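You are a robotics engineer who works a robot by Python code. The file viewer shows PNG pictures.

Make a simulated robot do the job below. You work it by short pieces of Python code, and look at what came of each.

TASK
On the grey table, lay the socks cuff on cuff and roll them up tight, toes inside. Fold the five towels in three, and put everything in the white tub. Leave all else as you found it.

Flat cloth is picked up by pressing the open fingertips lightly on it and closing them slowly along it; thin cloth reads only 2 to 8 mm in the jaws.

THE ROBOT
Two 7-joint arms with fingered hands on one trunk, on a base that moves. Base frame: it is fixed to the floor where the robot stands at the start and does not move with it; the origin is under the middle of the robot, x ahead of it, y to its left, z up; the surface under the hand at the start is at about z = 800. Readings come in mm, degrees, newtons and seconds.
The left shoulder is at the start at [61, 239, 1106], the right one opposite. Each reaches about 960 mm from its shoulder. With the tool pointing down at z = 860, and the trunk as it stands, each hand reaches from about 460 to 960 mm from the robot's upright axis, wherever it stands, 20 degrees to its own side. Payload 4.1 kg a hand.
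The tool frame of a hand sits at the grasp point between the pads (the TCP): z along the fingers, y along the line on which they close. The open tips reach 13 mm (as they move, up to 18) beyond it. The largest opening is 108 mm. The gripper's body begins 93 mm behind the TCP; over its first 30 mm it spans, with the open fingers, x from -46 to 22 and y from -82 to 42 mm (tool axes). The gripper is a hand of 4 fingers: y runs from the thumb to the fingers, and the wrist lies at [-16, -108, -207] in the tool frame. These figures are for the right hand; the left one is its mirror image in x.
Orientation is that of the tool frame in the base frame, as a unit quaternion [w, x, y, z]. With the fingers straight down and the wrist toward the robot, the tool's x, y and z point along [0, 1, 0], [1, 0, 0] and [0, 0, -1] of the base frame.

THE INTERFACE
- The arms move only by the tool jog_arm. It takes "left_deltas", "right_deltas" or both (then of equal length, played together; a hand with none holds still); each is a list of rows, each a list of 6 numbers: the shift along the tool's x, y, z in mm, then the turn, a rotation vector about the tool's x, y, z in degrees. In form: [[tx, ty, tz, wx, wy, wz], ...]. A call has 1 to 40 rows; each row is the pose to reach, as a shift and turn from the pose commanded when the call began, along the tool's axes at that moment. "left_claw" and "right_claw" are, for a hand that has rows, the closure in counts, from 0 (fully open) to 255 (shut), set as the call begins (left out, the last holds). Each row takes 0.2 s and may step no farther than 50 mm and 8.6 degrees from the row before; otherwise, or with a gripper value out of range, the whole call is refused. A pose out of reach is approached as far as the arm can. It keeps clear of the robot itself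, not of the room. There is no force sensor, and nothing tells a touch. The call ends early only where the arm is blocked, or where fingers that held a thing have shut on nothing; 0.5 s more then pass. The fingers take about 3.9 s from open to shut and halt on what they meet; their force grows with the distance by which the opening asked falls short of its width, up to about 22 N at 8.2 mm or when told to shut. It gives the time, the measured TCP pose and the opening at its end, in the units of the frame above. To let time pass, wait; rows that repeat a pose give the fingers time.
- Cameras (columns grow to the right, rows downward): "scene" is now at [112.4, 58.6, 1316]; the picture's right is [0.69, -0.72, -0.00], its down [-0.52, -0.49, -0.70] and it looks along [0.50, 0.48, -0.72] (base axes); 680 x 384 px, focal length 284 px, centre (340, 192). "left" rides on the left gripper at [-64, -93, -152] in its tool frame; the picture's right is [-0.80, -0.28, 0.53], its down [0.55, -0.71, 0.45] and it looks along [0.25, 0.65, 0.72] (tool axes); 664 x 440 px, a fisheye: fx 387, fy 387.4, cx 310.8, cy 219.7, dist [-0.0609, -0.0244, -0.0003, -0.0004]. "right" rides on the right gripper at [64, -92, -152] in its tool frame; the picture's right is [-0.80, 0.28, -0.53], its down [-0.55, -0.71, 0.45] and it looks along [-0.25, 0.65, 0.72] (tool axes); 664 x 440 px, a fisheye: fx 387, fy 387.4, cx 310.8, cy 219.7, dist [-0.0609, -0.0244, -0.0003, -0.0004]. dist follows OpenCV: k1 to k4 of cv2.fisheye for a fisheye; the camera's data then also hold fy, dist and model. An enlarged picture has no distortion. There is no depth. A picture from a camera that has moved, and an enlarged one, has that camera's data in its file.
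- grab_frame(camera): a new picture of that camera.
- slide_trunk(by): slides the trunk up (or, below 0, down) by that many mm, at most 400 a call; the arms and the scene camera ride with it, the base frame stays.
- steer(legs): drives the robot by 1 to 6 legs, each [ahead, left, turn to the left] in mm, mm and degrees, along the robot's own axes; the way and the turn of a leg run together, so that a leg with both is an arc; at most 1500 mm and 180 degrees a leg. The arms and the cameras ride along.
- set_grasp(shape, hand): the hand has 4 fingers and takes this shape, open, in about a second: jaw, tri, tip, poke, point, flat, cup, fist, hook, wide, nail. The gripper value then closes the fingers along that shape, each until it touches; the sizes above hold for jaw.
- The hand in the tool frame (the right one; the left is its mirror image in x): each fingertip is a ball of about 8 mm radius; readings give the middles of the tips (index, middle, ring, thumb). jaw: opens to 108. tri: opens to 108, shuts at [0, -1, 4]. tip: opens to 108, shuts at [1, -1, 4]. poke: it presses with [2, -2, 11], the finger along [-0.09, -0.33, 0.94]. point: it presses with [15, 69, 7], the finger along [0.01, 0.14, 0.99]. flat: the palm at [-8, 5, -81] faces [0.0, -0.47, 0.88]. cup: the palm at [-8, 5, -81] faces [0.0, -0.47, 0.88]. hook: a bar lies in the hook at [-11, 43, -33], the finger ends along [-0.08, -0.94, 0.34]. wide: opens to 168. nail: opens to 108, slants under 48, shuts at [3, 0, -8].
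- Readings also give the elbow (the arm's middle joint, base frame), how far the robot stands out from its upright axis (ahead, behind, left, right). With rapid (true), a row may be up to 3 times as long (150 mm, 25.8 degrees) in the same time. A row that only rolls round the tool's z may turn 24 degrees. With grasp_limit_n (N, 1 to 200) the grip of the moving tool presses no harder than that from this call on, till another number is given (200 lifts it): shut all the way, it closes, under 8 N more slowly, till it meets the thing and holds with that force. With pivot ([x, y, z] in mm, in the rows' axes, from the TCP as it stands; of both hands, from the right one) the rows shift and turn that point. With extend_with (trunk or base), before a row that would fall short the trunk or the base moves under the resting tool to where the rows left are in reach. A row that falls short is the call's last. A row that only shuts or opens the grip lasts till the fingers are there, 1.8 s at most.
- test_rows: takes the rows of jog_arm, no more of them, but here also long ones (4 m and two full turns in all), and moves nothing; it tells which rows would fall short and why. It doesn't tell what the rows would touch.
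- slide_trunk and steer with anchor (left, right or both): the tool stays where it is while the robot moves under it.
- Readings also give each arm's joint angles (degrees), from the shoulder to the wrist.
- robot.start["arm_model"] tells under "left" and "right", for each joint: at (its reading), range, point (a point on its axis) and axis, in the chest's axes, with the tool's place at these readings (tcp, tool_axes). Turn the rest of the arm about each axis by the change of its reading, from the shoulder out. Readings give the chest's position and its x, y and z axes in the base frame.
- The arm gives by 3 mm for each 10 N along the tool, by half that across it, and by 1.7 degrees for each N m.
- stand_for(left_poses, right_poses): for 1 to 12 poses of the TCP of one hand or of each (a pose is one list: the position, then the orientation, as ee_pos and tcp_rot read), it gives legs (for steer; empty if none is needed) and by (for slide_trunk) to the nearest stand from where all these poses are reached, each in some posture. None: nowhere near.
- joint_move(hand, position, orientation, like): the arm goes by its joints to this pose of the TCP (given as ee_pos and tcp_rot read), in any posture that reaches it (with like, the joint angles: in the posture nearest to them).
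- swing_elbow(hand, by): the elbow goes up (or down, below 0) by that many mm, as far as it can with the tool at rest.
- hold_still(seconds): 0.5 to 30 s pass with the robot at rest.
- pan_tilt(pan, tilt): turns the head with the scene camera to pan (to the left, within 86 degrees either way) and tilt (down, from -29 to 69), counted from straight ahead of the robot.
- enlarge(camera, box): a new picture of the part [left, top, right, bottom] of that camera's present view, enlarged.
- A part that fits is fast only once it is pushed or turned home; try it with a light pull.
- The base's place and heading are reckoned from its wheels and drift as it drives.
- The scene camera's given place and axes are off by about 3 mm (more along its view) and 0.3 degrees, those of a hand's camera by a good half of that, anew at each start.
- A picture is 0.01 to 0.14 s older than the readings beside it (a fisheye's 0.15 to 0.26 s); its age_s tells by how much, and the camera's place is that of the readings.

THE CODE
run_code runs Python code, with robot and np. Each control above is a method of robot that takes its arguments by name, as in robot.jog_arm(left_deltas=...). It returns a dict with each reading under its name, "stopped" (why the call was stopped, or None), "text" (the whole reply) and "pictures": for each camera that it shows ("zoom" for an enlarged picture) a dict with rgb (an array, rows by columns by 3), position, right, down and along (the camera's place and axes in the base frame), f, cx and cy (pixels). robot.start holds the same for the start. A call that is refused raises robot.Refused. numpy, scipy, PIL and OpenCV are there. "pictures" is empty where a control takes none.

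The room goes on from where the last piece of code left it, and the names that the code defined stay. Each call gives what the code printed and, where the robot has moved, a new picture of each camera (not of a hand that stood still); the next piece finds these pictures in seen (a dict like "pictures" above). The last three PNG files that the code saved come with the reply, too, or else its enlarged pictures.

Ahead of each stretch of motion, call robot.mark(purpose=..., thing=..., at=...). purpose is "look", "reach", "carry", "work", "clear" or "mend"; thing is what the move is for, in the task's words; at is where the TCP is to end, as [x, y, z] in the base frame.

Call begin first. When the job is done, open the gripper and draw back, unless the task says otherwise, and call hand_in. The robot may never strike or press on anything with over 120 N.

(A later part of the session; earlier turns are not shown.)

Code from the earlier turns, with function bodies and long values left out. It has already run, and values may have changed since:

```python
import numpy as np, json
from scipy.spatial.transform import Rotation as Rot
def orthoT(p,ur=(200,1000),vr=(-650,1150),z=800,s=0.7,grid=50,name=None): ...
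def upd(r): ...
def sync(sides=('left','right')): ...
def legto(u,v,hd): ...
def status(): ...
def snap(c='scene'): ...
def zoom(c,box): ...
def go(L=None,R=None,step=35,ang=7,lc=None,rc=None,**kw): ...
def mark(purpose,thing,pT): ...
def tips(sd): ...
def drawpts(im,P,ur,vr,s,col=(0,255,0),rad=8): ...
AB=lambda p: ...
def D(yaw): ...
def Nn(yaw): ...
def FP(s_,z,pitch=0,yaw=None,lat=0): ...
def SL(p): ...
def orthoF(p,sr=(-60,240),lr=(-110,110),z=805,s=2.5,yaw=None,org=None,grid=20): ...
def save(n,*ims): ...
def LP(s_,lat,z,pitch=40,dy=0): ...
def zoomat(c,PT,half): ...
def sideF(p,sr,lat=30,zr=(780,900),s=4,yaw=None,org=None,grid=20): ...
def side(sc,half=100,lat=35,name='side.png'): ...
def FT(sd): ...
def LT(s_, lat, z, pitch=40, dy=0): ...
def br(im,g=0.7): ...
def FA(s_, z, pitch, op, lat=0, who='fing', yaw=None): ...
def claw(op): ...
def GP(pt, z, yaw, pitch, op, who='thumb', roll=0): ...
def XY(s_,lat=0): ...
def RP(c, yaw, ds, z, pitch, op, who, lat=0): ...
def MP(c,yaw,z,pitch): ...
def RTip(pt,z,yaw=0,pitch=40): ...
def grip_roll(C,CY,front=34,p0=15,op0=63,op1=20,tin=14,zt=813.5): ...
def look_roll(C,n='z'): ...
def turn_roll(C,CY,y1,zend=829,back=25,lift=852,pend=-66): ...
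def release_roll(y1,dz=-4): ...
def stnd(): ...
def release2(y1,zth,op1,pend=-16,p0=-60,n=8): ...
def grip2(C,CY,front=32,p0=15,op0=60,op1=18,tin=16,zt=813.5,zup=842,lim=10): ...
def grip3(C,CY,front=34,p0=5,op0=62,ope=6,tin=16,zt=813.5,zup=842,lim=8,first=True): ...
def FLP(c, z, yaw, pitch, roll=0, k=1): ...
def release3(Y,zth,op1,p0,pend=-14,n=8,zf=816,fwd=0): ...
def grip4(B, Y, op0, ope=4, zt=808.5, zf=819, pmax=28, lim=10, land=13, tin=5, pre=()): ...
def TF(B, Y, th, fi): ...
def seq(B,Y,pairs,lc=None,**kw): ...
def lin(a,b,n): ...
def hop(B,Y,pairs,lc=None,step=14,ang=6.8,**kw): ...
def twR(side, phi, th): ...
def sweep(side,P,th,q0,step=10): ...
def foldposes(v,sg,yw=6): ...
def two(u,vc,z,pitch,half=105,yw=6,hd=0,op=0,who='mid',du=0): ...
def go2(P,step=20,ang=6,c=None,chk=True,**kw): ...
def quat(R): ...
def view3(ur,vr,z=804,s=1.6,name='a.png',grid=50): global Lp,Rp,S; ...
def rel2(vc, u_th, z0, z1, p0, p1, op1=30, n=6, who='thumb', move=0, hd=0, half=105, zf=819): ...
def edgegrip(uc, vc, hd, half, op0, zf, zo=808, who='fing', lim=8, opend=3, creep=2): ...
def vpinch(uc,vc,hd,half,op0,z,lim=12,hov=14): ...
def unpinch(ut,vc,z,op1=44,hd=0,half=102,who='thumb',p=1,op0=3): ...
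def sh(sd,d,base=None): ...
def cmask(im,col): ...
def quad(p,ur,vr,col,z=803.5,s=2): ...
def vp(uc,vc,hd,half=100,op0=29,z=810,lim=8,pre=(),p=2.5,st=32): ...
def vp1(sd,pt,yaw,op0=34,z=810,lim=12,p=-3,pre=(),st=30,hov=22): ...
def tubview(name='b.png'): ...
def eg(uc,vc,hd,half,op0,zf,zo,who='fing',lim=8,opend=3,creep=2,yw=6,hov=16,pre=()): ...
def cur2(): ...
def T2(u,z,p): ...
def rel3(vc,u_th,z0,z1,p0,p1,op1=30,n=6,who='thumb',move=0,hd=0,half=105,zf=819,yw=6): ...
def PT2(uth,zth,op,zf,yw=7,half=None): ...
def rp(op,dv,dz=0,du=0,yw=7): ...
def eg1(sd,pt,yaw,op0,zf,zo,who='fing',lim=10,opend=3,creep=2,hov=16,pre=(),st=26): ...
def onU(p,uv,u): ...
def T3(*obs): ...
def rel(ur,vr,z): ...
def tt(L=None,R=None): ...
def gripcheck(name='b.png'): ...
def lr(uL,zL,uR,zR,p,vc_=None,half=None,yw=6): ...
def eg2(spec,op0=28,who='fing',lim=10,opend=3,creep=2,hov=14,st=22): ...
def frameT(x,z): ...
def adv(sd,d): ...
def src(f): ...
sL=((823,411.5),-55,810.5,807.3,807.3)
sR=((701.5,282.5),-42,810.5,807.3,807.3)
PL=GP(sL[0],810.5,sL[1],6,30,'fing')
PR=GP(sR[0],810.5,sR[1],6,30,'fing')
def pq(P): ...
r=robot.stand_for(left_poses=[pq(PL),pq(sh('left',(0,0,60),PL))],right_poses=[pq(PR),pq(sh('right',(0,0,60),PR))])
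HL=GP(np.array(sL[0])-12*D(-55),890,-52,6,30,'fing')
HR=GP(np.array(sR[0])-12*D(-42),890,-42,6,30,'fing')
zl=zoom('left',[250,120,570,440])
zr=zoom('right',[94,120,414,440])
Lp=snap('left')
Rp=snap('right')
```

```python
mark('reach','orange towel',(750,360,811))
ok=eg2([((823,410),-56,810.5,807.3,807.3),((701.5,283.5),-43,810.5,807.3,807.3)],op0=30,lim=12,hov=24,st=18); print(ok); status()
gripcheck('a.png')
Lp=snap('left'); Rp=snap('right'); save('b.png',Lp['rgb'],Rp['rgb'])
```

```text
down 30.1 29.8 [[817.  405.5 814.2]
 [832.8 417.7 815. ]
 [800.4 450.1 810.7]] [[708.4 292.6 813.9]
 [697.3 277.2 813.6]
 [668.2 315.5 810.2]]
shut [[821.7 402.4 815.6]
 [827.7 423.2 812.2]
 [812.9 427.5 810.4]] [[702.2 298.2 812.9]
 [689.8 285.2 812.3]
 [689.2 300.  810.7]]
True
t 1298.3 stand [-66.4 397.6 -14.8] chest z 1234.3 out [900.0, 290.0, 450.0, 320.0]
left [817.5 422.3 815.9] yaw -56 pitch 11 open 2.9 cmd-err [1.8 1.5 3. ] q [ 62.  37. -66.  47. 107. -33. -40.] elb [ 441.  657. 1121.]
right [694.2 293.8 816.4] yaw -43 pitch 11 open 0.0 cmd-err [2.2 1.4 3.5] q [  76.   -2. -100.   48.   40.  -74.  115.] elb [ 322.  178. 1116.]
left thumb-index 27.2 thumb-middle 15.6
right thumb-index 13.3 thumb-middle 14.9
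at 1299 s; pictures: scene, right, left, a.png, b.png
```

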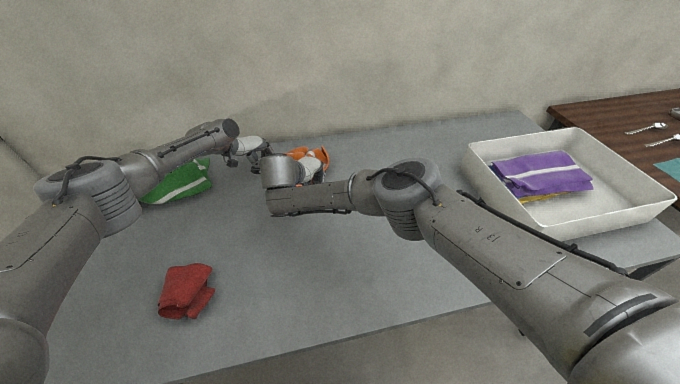

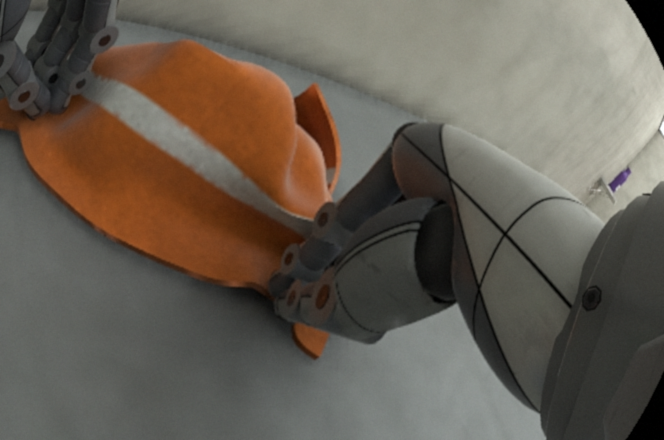

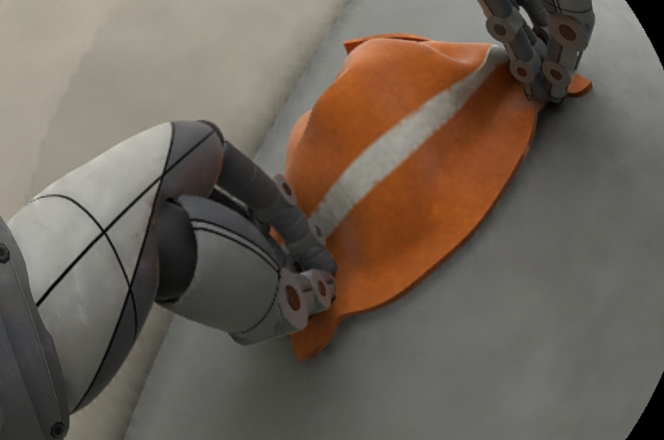

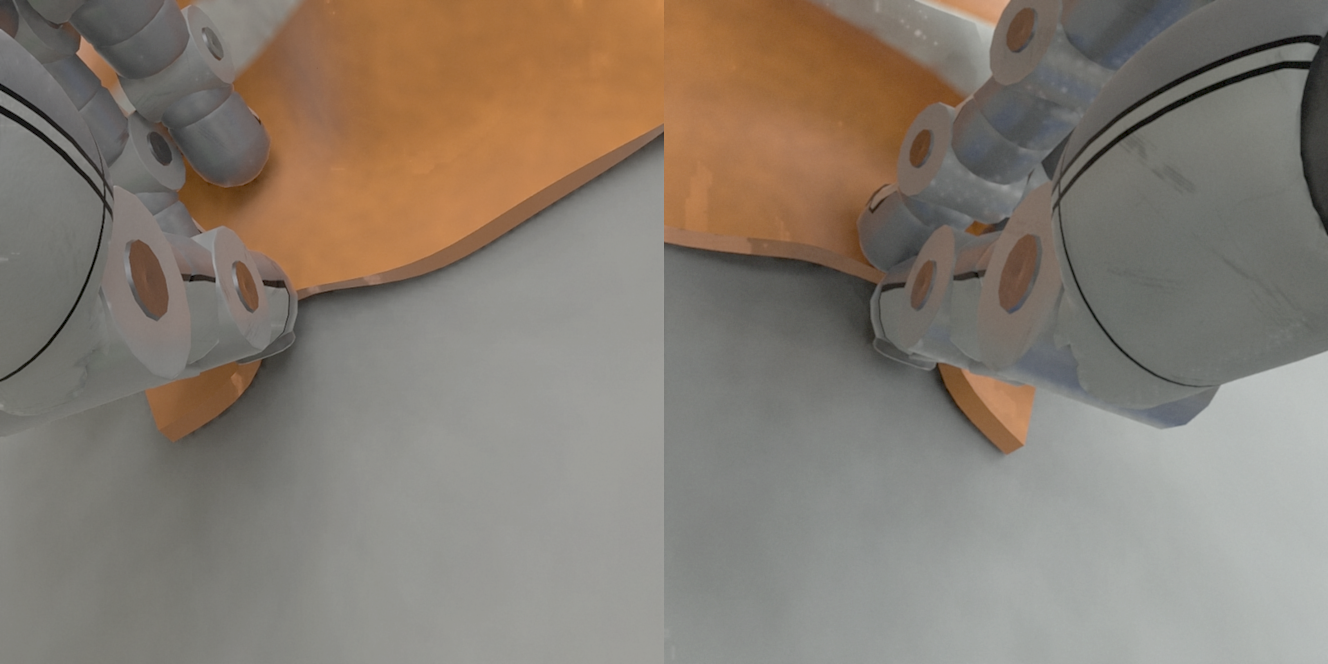

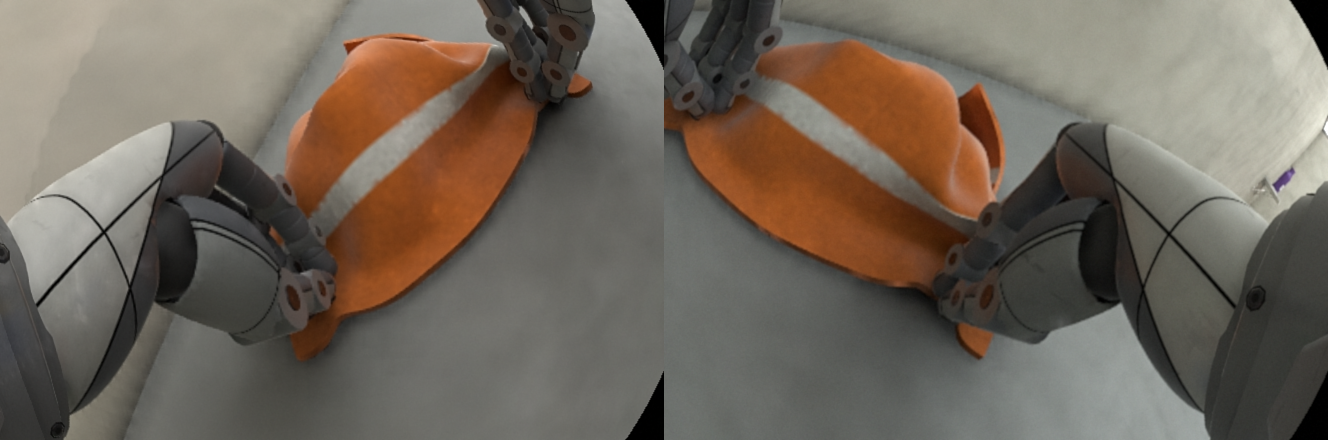

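```python
mark('carry','orange towel',(750,360,850))
go(L=[sh('left',(-3,3,32))],R=[sh('right',(-3,3,32))],step=8); status()
gripcheck('a.png')
```

```text
t 1301.2 stand [-66.5 397.6 -14.8] chest z 1233.2 out [900.0, 290.0, 480.0, 310.0]
left [813.  424.6 843.3] yaw -56 pitch 11 open 1.8 cmd-err [ 0.3  0.8 -1.6] q [ 64.  42. -71.  56. 105. -30. -31.] elb [ 443.  686. 1145.]
right [690.2 295.8 844.7] yaw -43 pitch 11 open 0.0 cmd-err [ 1.2  0.4 -0.2] q [ 78.   1. -97.  56.  39. -79. 116.] elb [ 329.  160. 1133.]
left thumb-index 18.1 thumb-middle 14.1
right thumb-index 13.4 thumb-middle 16.3
at 1302 s; pictures: scene, right, left, a.png
```

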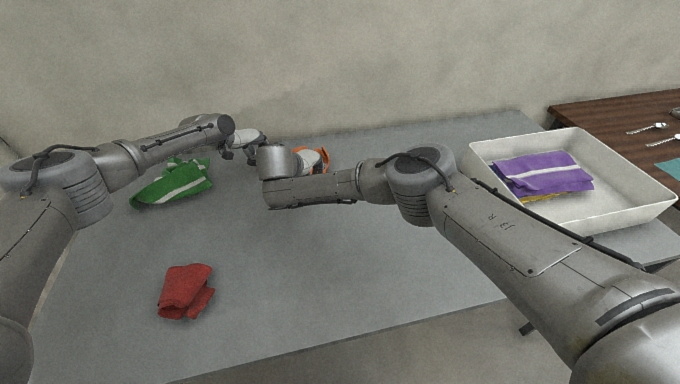

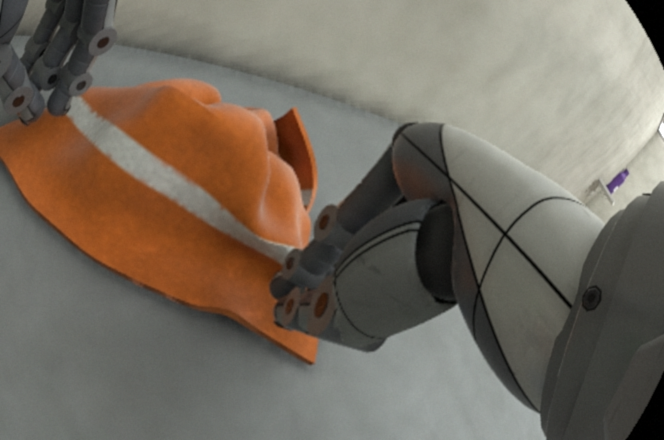

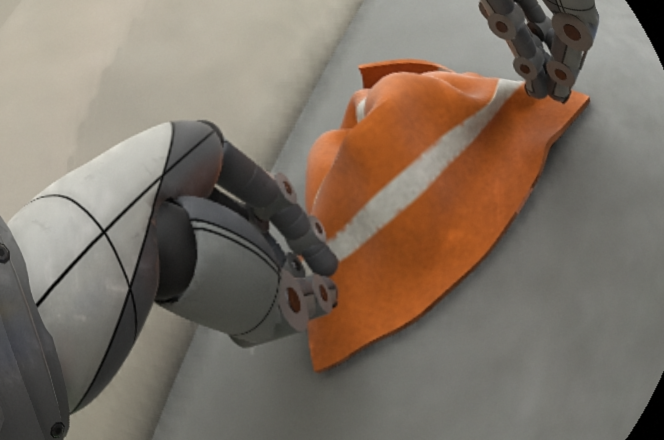

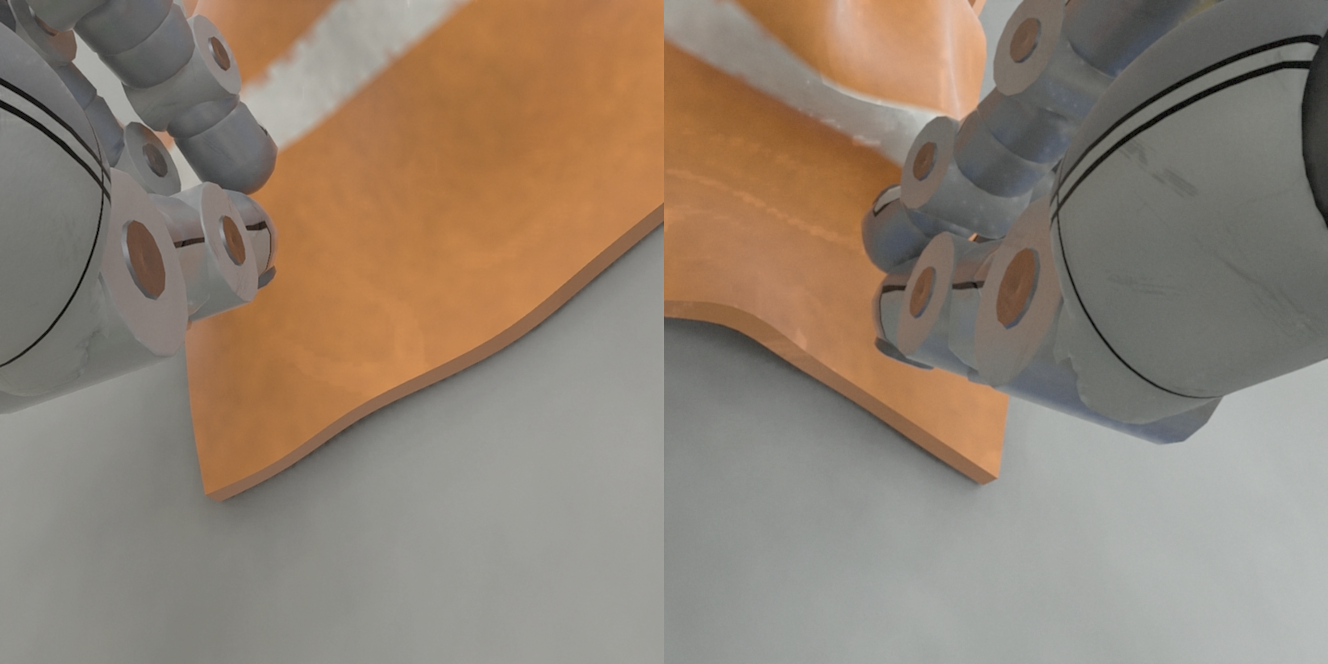

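```python
Lp=snap('left'); Rp=snap('right')
save('b.png',orthoT(Lp,(640,880),(240,480),z=806,s=2.5,grid=20),orthoT(Rp,(640,880),(240,480),z=806,s=2.5,grid=20))
zl=zoom('left',[290,40,630,380]); zr=zoom('right',[0,40,340,380]); save('a.png',br(zl['rgb'],0.7),br(zr['rgb'],0.7))
```

```text
at 1305 s; pictures: b.png, a.png
```

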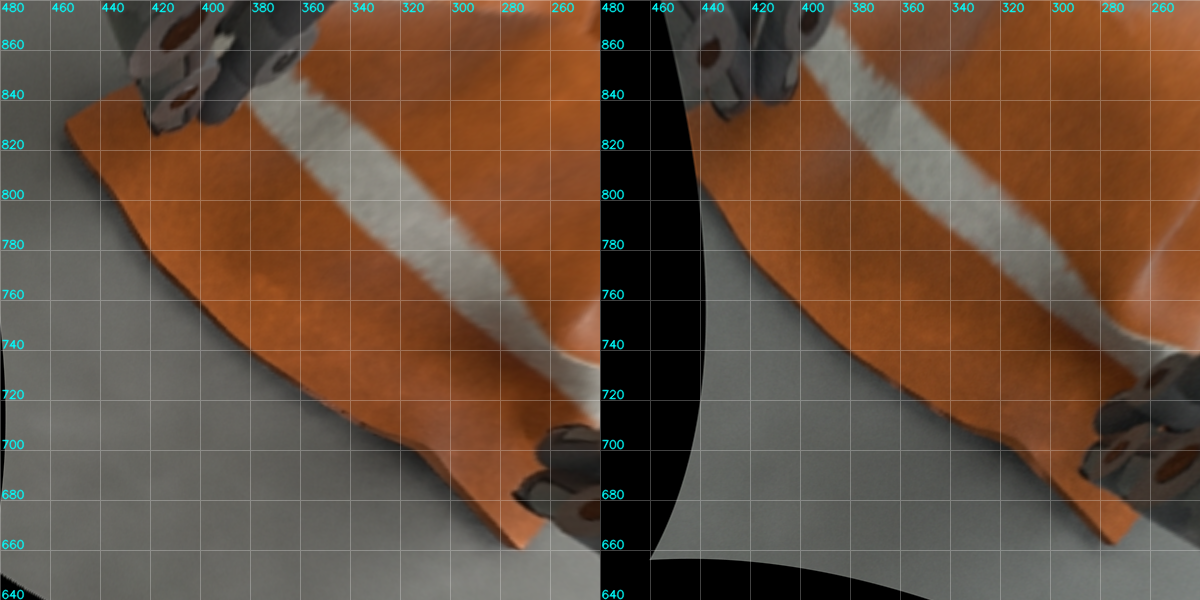

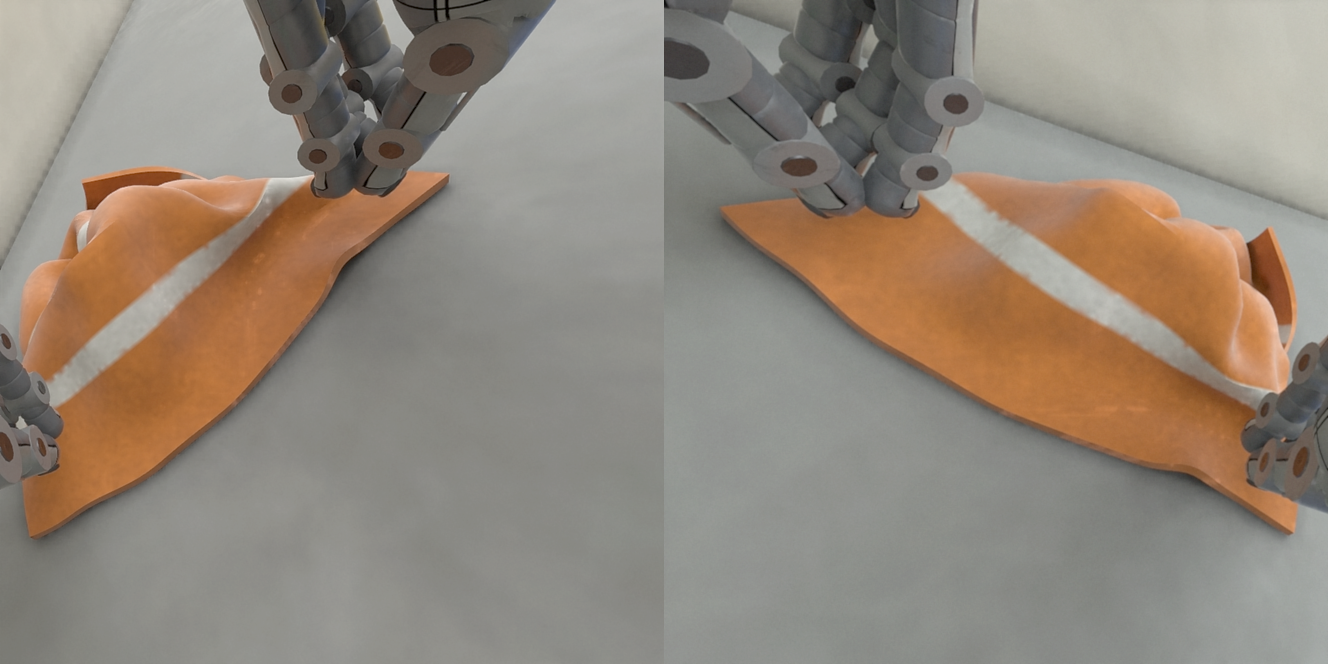

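```python
mark('mend','orange towel',(760,345,811))
spec=[((835,398),-55,811,807.5,807.5),((716,259.5),-43,811,807.5,807.5)]
def pz(s,op,dz=0):
    pt,yaw,zf,zo0,zo1=s; p=np.degrees(np.arcsin((zf-zo0)/(op+16)))+2
    return GP(np.array(pt,float),zf+dz,yaw,p,op,'fing')
print(tt([pz(spec[0],45,30),pz(spec[0],45),pz(spec[0],3)],[pz(spec[1],45,30),pz(spec[1],45),pz(spec[1],3)]))
```

```text
every row is in reach
at 1305 s; pictures: scene
```

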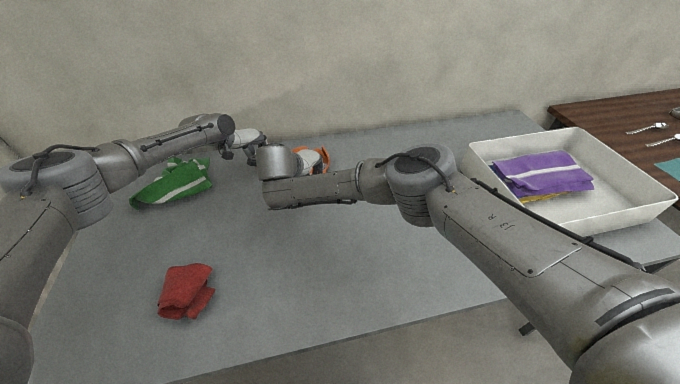

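```python
ok=eg2(spec,op0=45,lim=12,hov=30,st=1.6,creep=5); print(ok); status()
gripcheck('a.png')
Lp=snap('left'); Rp=snap('right'); save('b.png',Lp['rgb'],Rp['rgb'])
```

```text
down 45.6 46.0 [[829.3 393.2 816.2]
 [844.5 403.7 815.9]
 [803.3 450.3 810.9]] [[723.2 267.6 814.6]
 [709.9 254.5 814.4]
 [669.8 300.2 809.9]]
shut [[830.6 391.5 815.9]
 [842.  408.  814. ]
 [823.2 415.8 812.7]] [[713.2 276.1 813.9]
 [701.5 263.3 812.1]
 [694.8 280.7 810.2]]
True
t 1312.1 stand [-66.5 397.6 -14.8] chest z 1234.3 out [910.0, 290.0, 430.0, 320.0]
left [827.7 411.3 816.6] yaw -55 pitch 13 open 4.3 cmd-err [1.5 0.8 3.4] q [ 63.  33. -62.  40. 108. -34. -44.] elb [ 443.  633. 1117.]
right [705.2 272.  817.6] yaw -43 pitch 12 open 0.0 cmd-err [0.3 2.1 4.4] q [  75.   -1. -100.   47.   38.  -73.  114.] elb [ 321.  169. 1113.]
left thumb-index 25.6 thumb-middle 20.3
right thumb-index 19.3 thumb-middle 18.8
at 1312 s; pictures: scene, right, left, a.png, b.png
```

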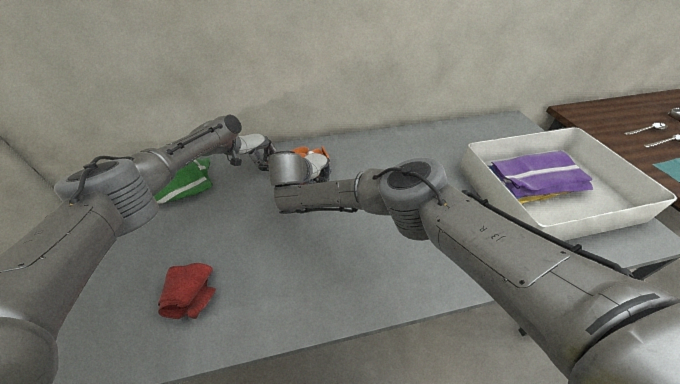

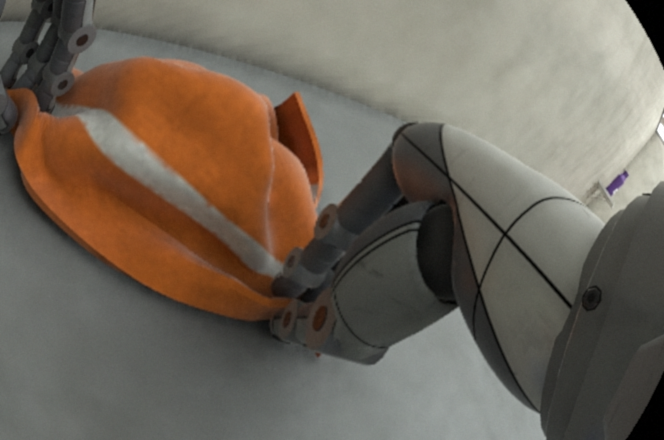

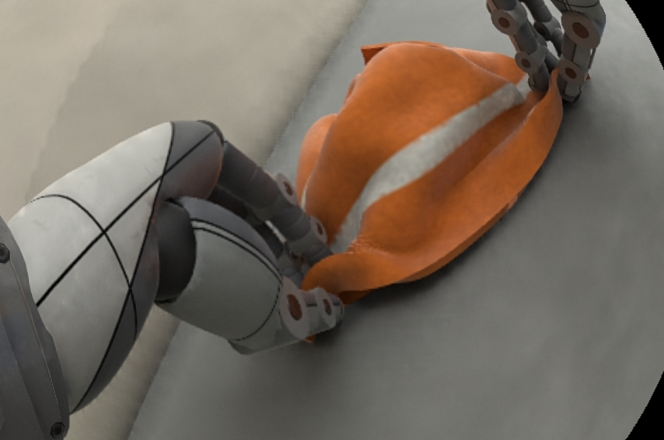

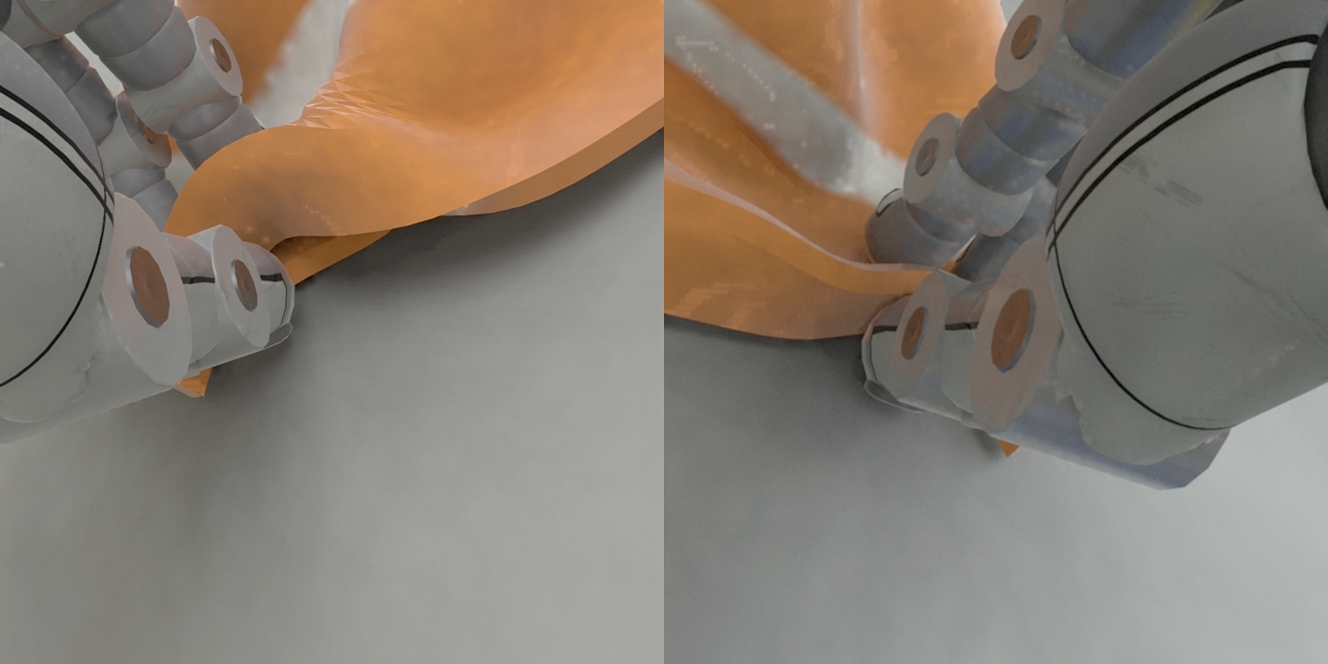

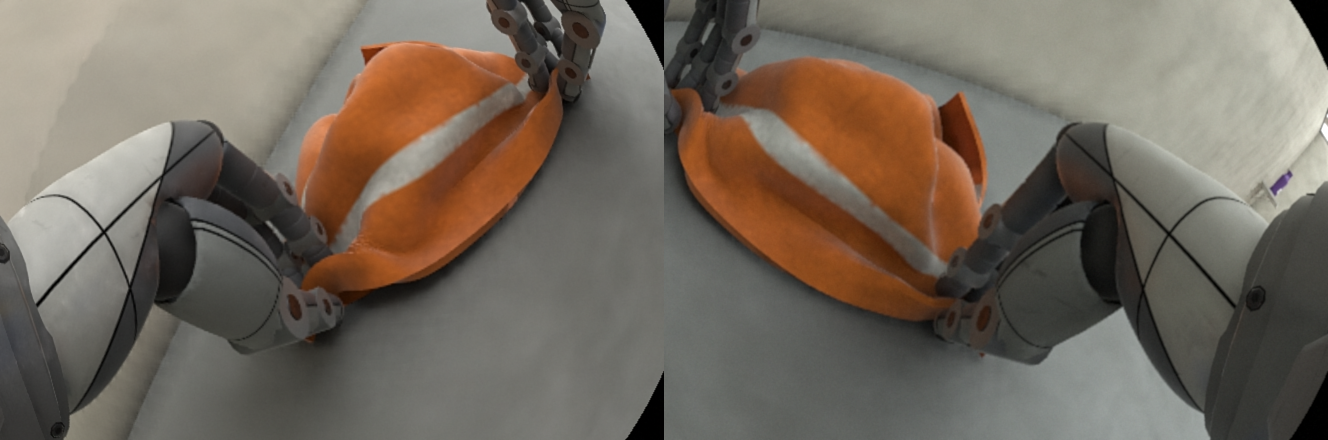

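```python
mark('carry','orange towel',(640,260,1250))
print(cur2())
P=[two(760,346,850,10,half=93,hd=-48.5),two(745,345,960,6,half=95,hd=-44)]
ok=go2(P,step=[9,20]); status(); gripcheck('a.png')
```

```text
(array([766.1, 339.5, 809.3]), np.float64(92.78591171838791), np.float64(-40.803636879025206))
t 1315.3 stand [-66.5 397.6 -14.8] chest z 1233.8 out [900.0, 290.0, 510.0, 300.0]
left [811.8 414.4 963.3] yaw -50 pitch 6 open 3.4 cmd-err [ 1.   0.7 -0.7] q [ 77.  50. -83.  70.  94. -33.  -1.] elb [ 452.  707. 1238.]
right [679.9 276.8 963.6] yaw -38 pitch 6 open 0.0 cmd-err [ 1.3 -0.1 -0.4] q [ 86.  15. -88.  76.  46. -86. 109.] elb [ 340.   88. 1211.]
left thumb-index 21.9 thumb-middle 19.6
right thumb-index 19.3 thumb-middle 18.9
at 1316 s; pictures: scene, right, left, a.png
```

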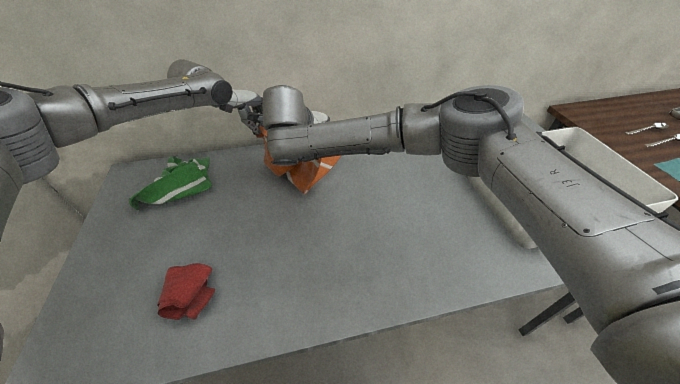

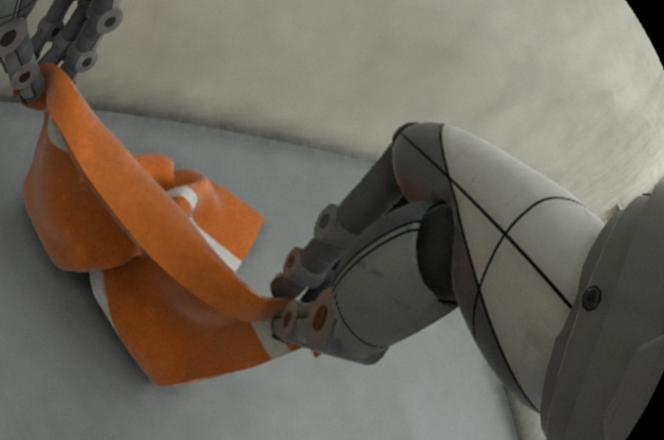

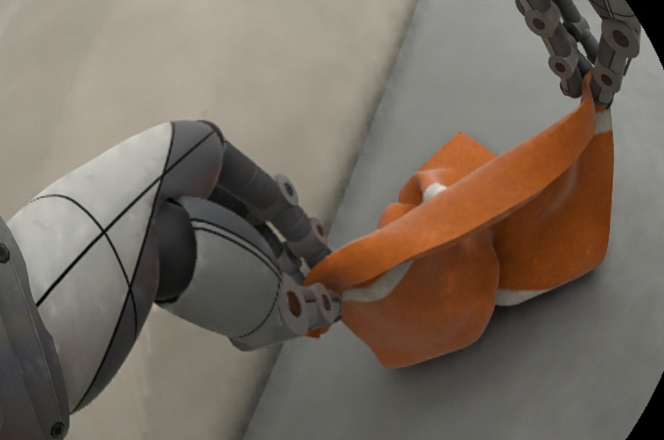

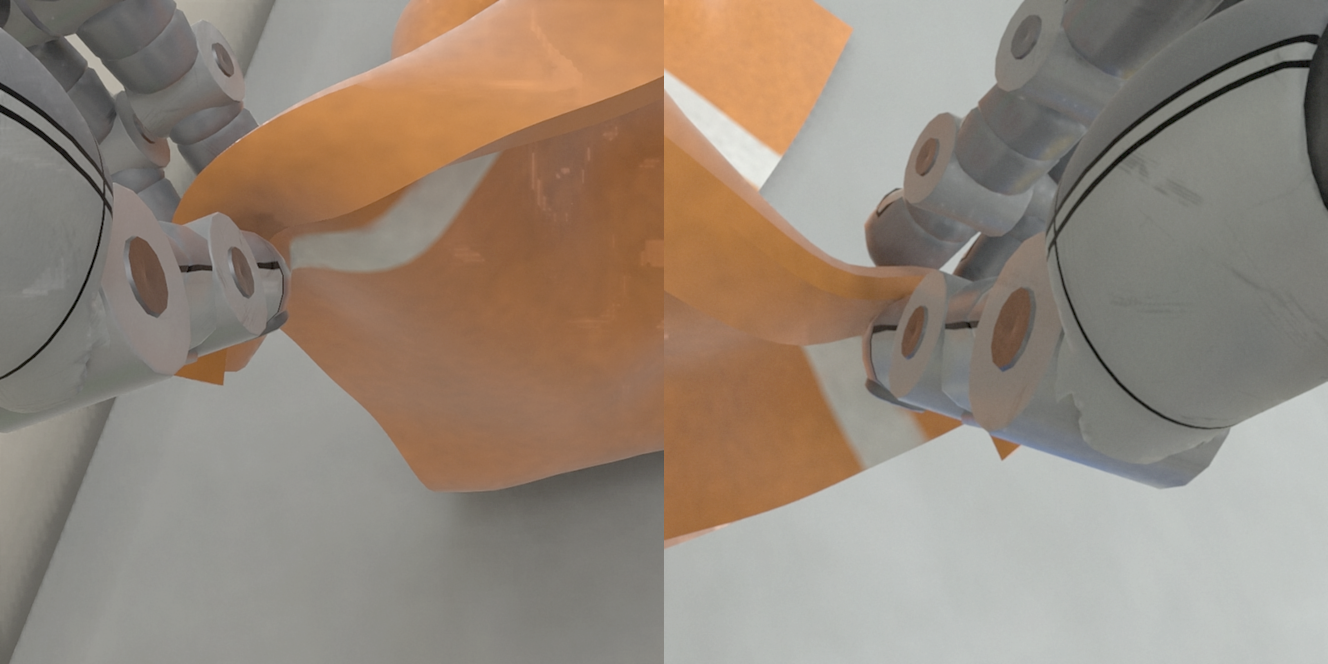

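```python
P=[two(725,310,1100,5,half=98,hd=-32),two(665,240,1240,5,half=101,hd=-15)]
ok=go2(P,step=[24,24]); status()
S=zoomat('scene',(665,240,1030),300); save('a.png',br(S['rgb'],0.8))
```

```text
t 1319.5 stand [-66.5 397.6 -14.8] chest z 1233.0 out [800.0, 290.0, 500.0, 440.0]
left [ 690.1  336.8 1244.2] yaw -21 pitch 5 open 2.5 cmd-err [-0.7 -0.8  0.2] q [107.  58. -87. 100.  75. -65.  66.] elb [ 418.  705. 1413.]
right [ 638.6  142.  1244.4] yaw -9 pitch 5 open 0.0 cmd-err [ 0.1 -0.5  0.4] q [ 98.  48. -72.  97.  68. -77.  67.] elb [ 255.  -75. 1365.]
at 1320 s; pictures: scene, right, left, a.png
```

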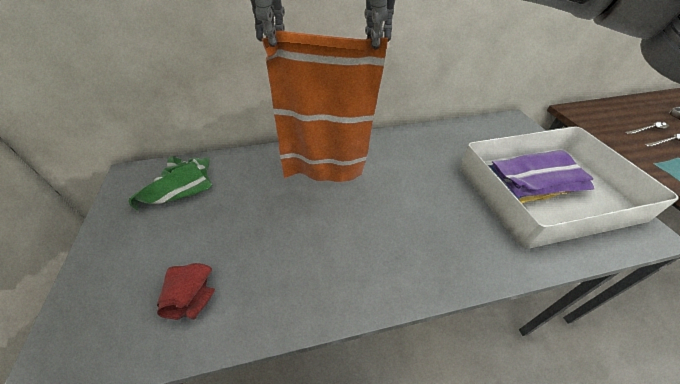

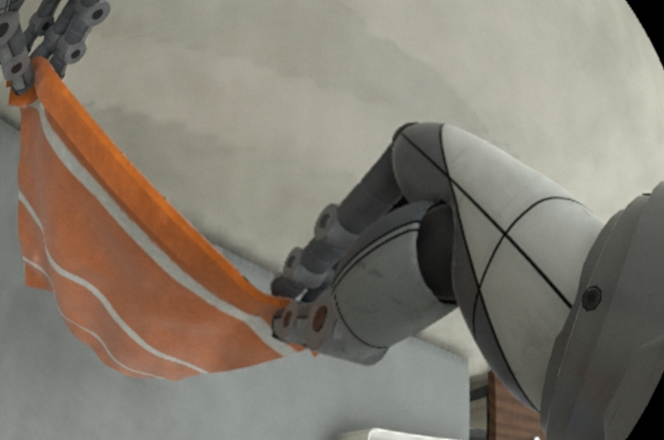

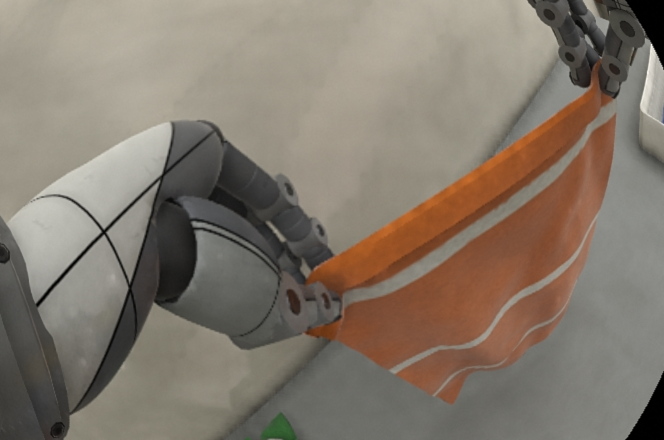

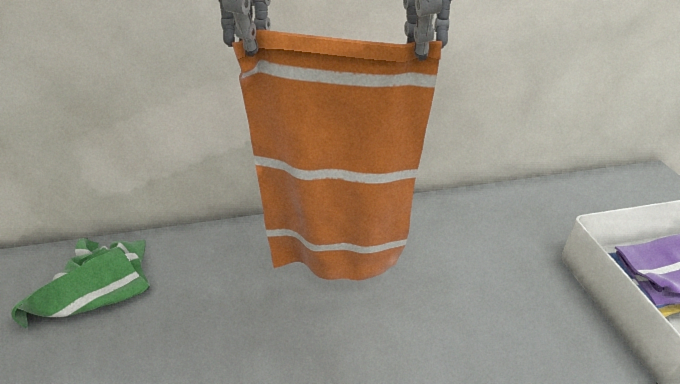

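```python
mark('carry','orange towel',(551,150,1244))
upd(robot.steer(legs=[legto(-182,150,0)])); sync(); status(); print(cur2())
c,h_,d_=cur2()
S=zoomat('scene',(c[0],c[1],900),200); zl=zoomat('left',(c[0],c[1],900),190); zr=zoomat('right',(c[0],c[1],900),190)
save('a.png',br(S['rgb'],0.8)); save('b.png',br(zl['rgb'],0.7),br(zr['rgb'],0.7))
```

```text
t 1322.6 stand [-176.9  148.1    0.3] chest z 1233.0 out [800.0, 290.0, 500.0, 440.0]
left [ 568.8  285.8 1244.3] yaw -6 pitch 5 open 2.1 cmd-err [0. 0. 0.] q [107.  58. -87. 100.  75. -65.  65.] elb [ 209.  570. 1413.]
right [ 569.4   84.3 1244. ] yaw 6 pitch 5 open 0.0 cmd-err [0. 0. 0.] q [ 98.  48. -72.  96.  68. -78.  68.] elb [ 256. -224. 1365.]
(array([ 569.4,  185.1, 1240.2]), np.float64(100.69579514457912), np.float64(0.16814769257005951))
at 1324 s; pictures: scene, right, left, a.png, b.png
```

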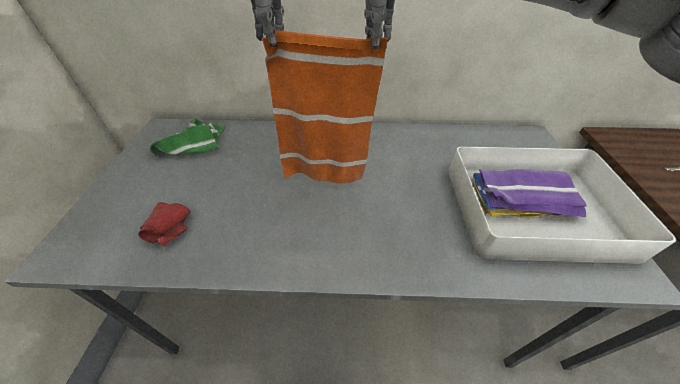

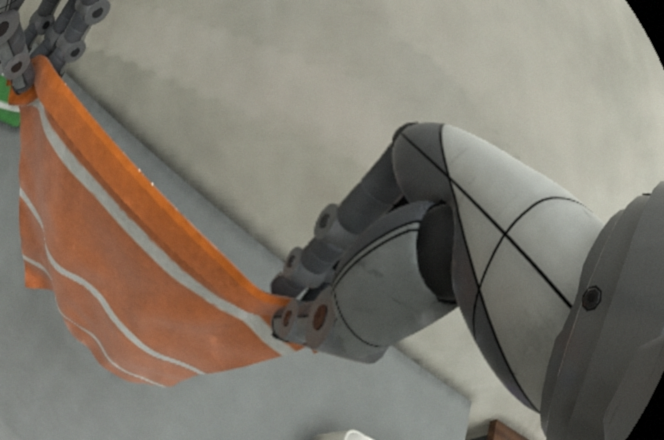

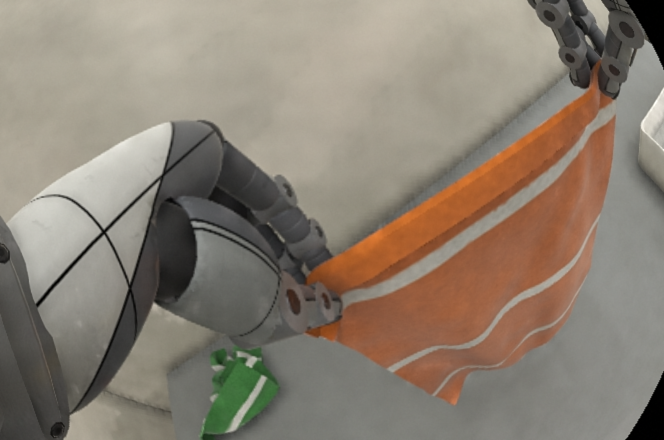

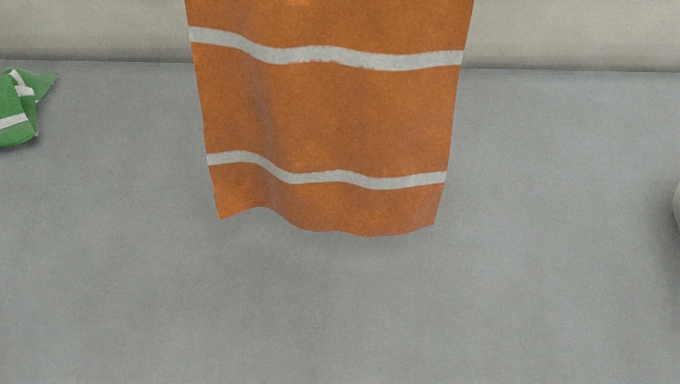

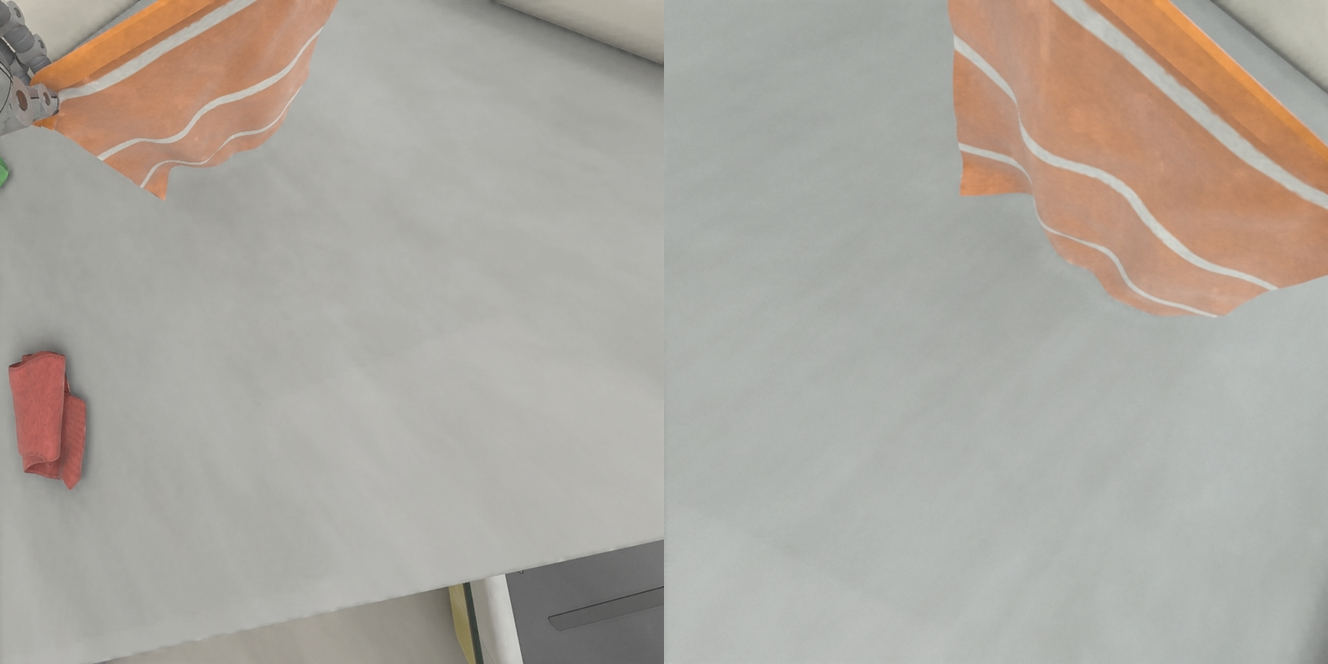

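```python
print(T3((S,(220,220)),(zl,(164,199)),(zr,(960-664,195))))
print(T3((S,(206,160)),(zl,(141,187)),(zr,(959-664,147))))
print(T3((S,(446,177)),(zl,(303,87)),(zr,(1220-664,316))))
print(onU(S,(434,224),575),onU(S,(340,233),560))
```

```text
(array([567.1, 313.7, 863.9]), array([2.2, 2.1, 1.5]))
(array([577.5, 319.4, 937. ]), array([1.7, 0.9, 1.7]))
(array([580.5,  75.4, 912.6]), array([1.4, 1.3, 1.6]))
[575.   86.1 850.4] [560.  187.8 851.4]
at 1324 s; pictures: none, as the robot has not moved
```

```python
vc=160; hf=101; hd=0
mark('carry','orange towel',(306,vc,822))
P=[two(u,v_,z,p,half=hf) for u,v_,z,p in [(686,165,1205,8),(664,vc,1182,8),(590,vc,1152,8),(503,vc,1072,10),(410,vc,962,12),(332,vc,870,14),(304,vc,822,10)]]
ok=go2(P,step=[24,12,18,22,22,20,12]); print(ok); status()
S=zoomat('scene',(500,vc,805),300); save('a.png',orthoT(S,(220,760),(vc-220,vc+220),z=805,s=1.4))
gripcheck('b.png')
```

```text
True
t 1332.2 stand [-176.9  148.2    0.3] chest z 1232.4 out [530.0, 290.0, 540.0, 530.0]
left [303.4 260.4 825.2] yaw -6 pitch 10 open 3.1 cmd-err [ 0.1 -0.6 -0.7] q [  59.   49. -110.  132.   -6.  -83.  115.] elb [ 198.  609. 1119.]
right [303.4  59.5 826.1] yaw 6 pitch 10 open 0.0 cmd-err [0.1 0.5 0.2] q [ 50.  46. -99. 131.  -5. -87. 106.] elb [ 178. -303. 1069.]
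left thumb-index 22.4 thumb-middle 19.3
right thumb-index 17.9 thumb-middle 18.5
at 1332 s; pictures: scene, right, left, a.png, b.png
```

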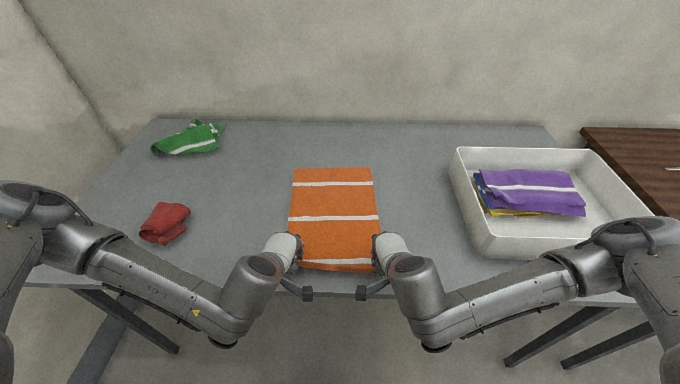

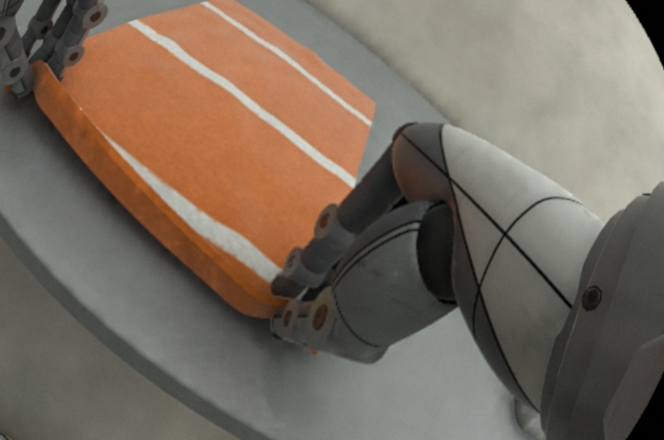

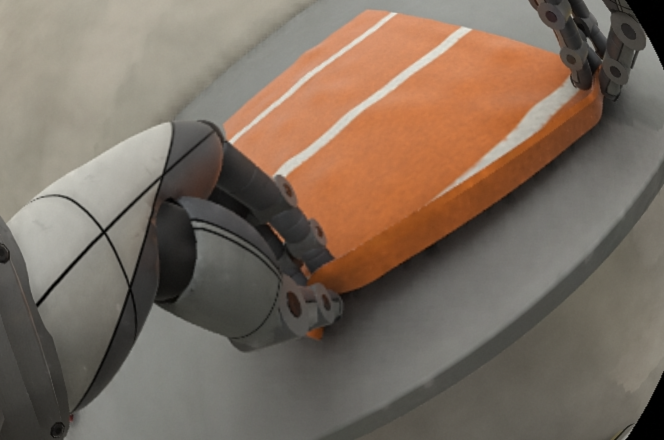

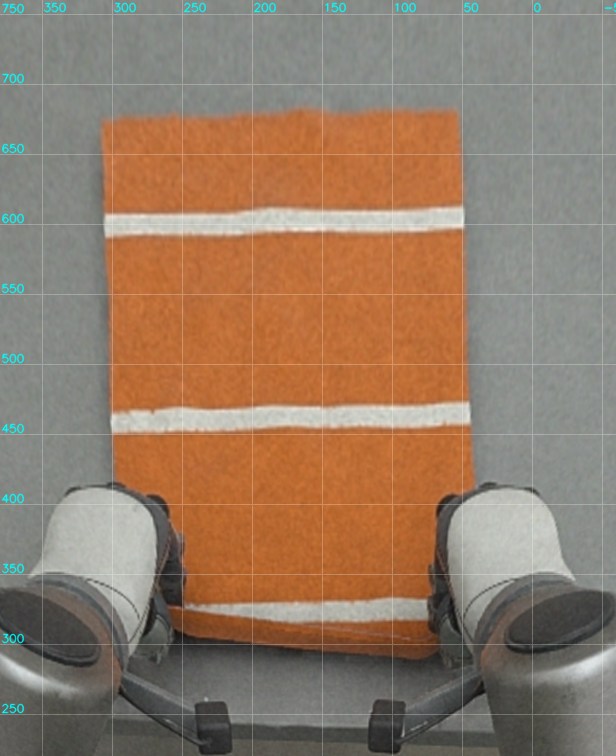

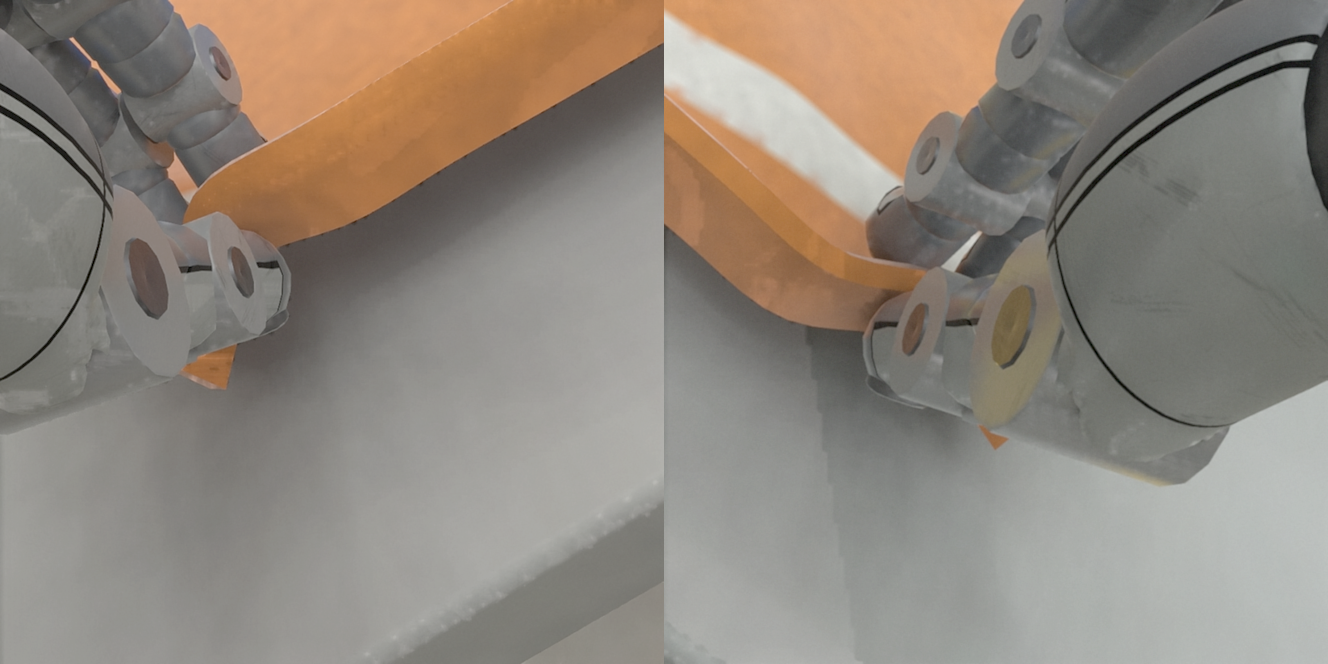

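```python
mark('clear','orange towel',(420,165,900))
ok=rel3(vc,312,823,822,10,0,op1=38,n=7,who='fing',move=0,half=hf,zf=820,hd=0); print(ok)
ok=ok and go2([two(305,vc,865,0,half=hf),two(400,168,905,2,half=hf)],step=[12,26]); status()
view3((230,710),(20,340),z=805,s=1.35)
```

```text
True
t 1336.8 stand [-176.9  148.2    0.3] chest z 1233.5 out [650.0, 290.0, 540.0, 520.0]
left [401.2 271.  907.8] yaw -6 pitch 2 open 38.1 cmd-err [ 1.4  2.  -1.2] q [  75.   55. -101.  128.   25.  -69.  104.] elb [ 220.  613. 1226.]
right [401.   69.1 908.7] yaw 6 pitch 2 open 37.0 cmd-err [ 1.1  2.1 -0.3] q [ 65.  48. -87. 126.  26. -78.  96.] elb [ 227. -292. 1160.]
at 1337 s; pictures: scene, right, left, a.png
```

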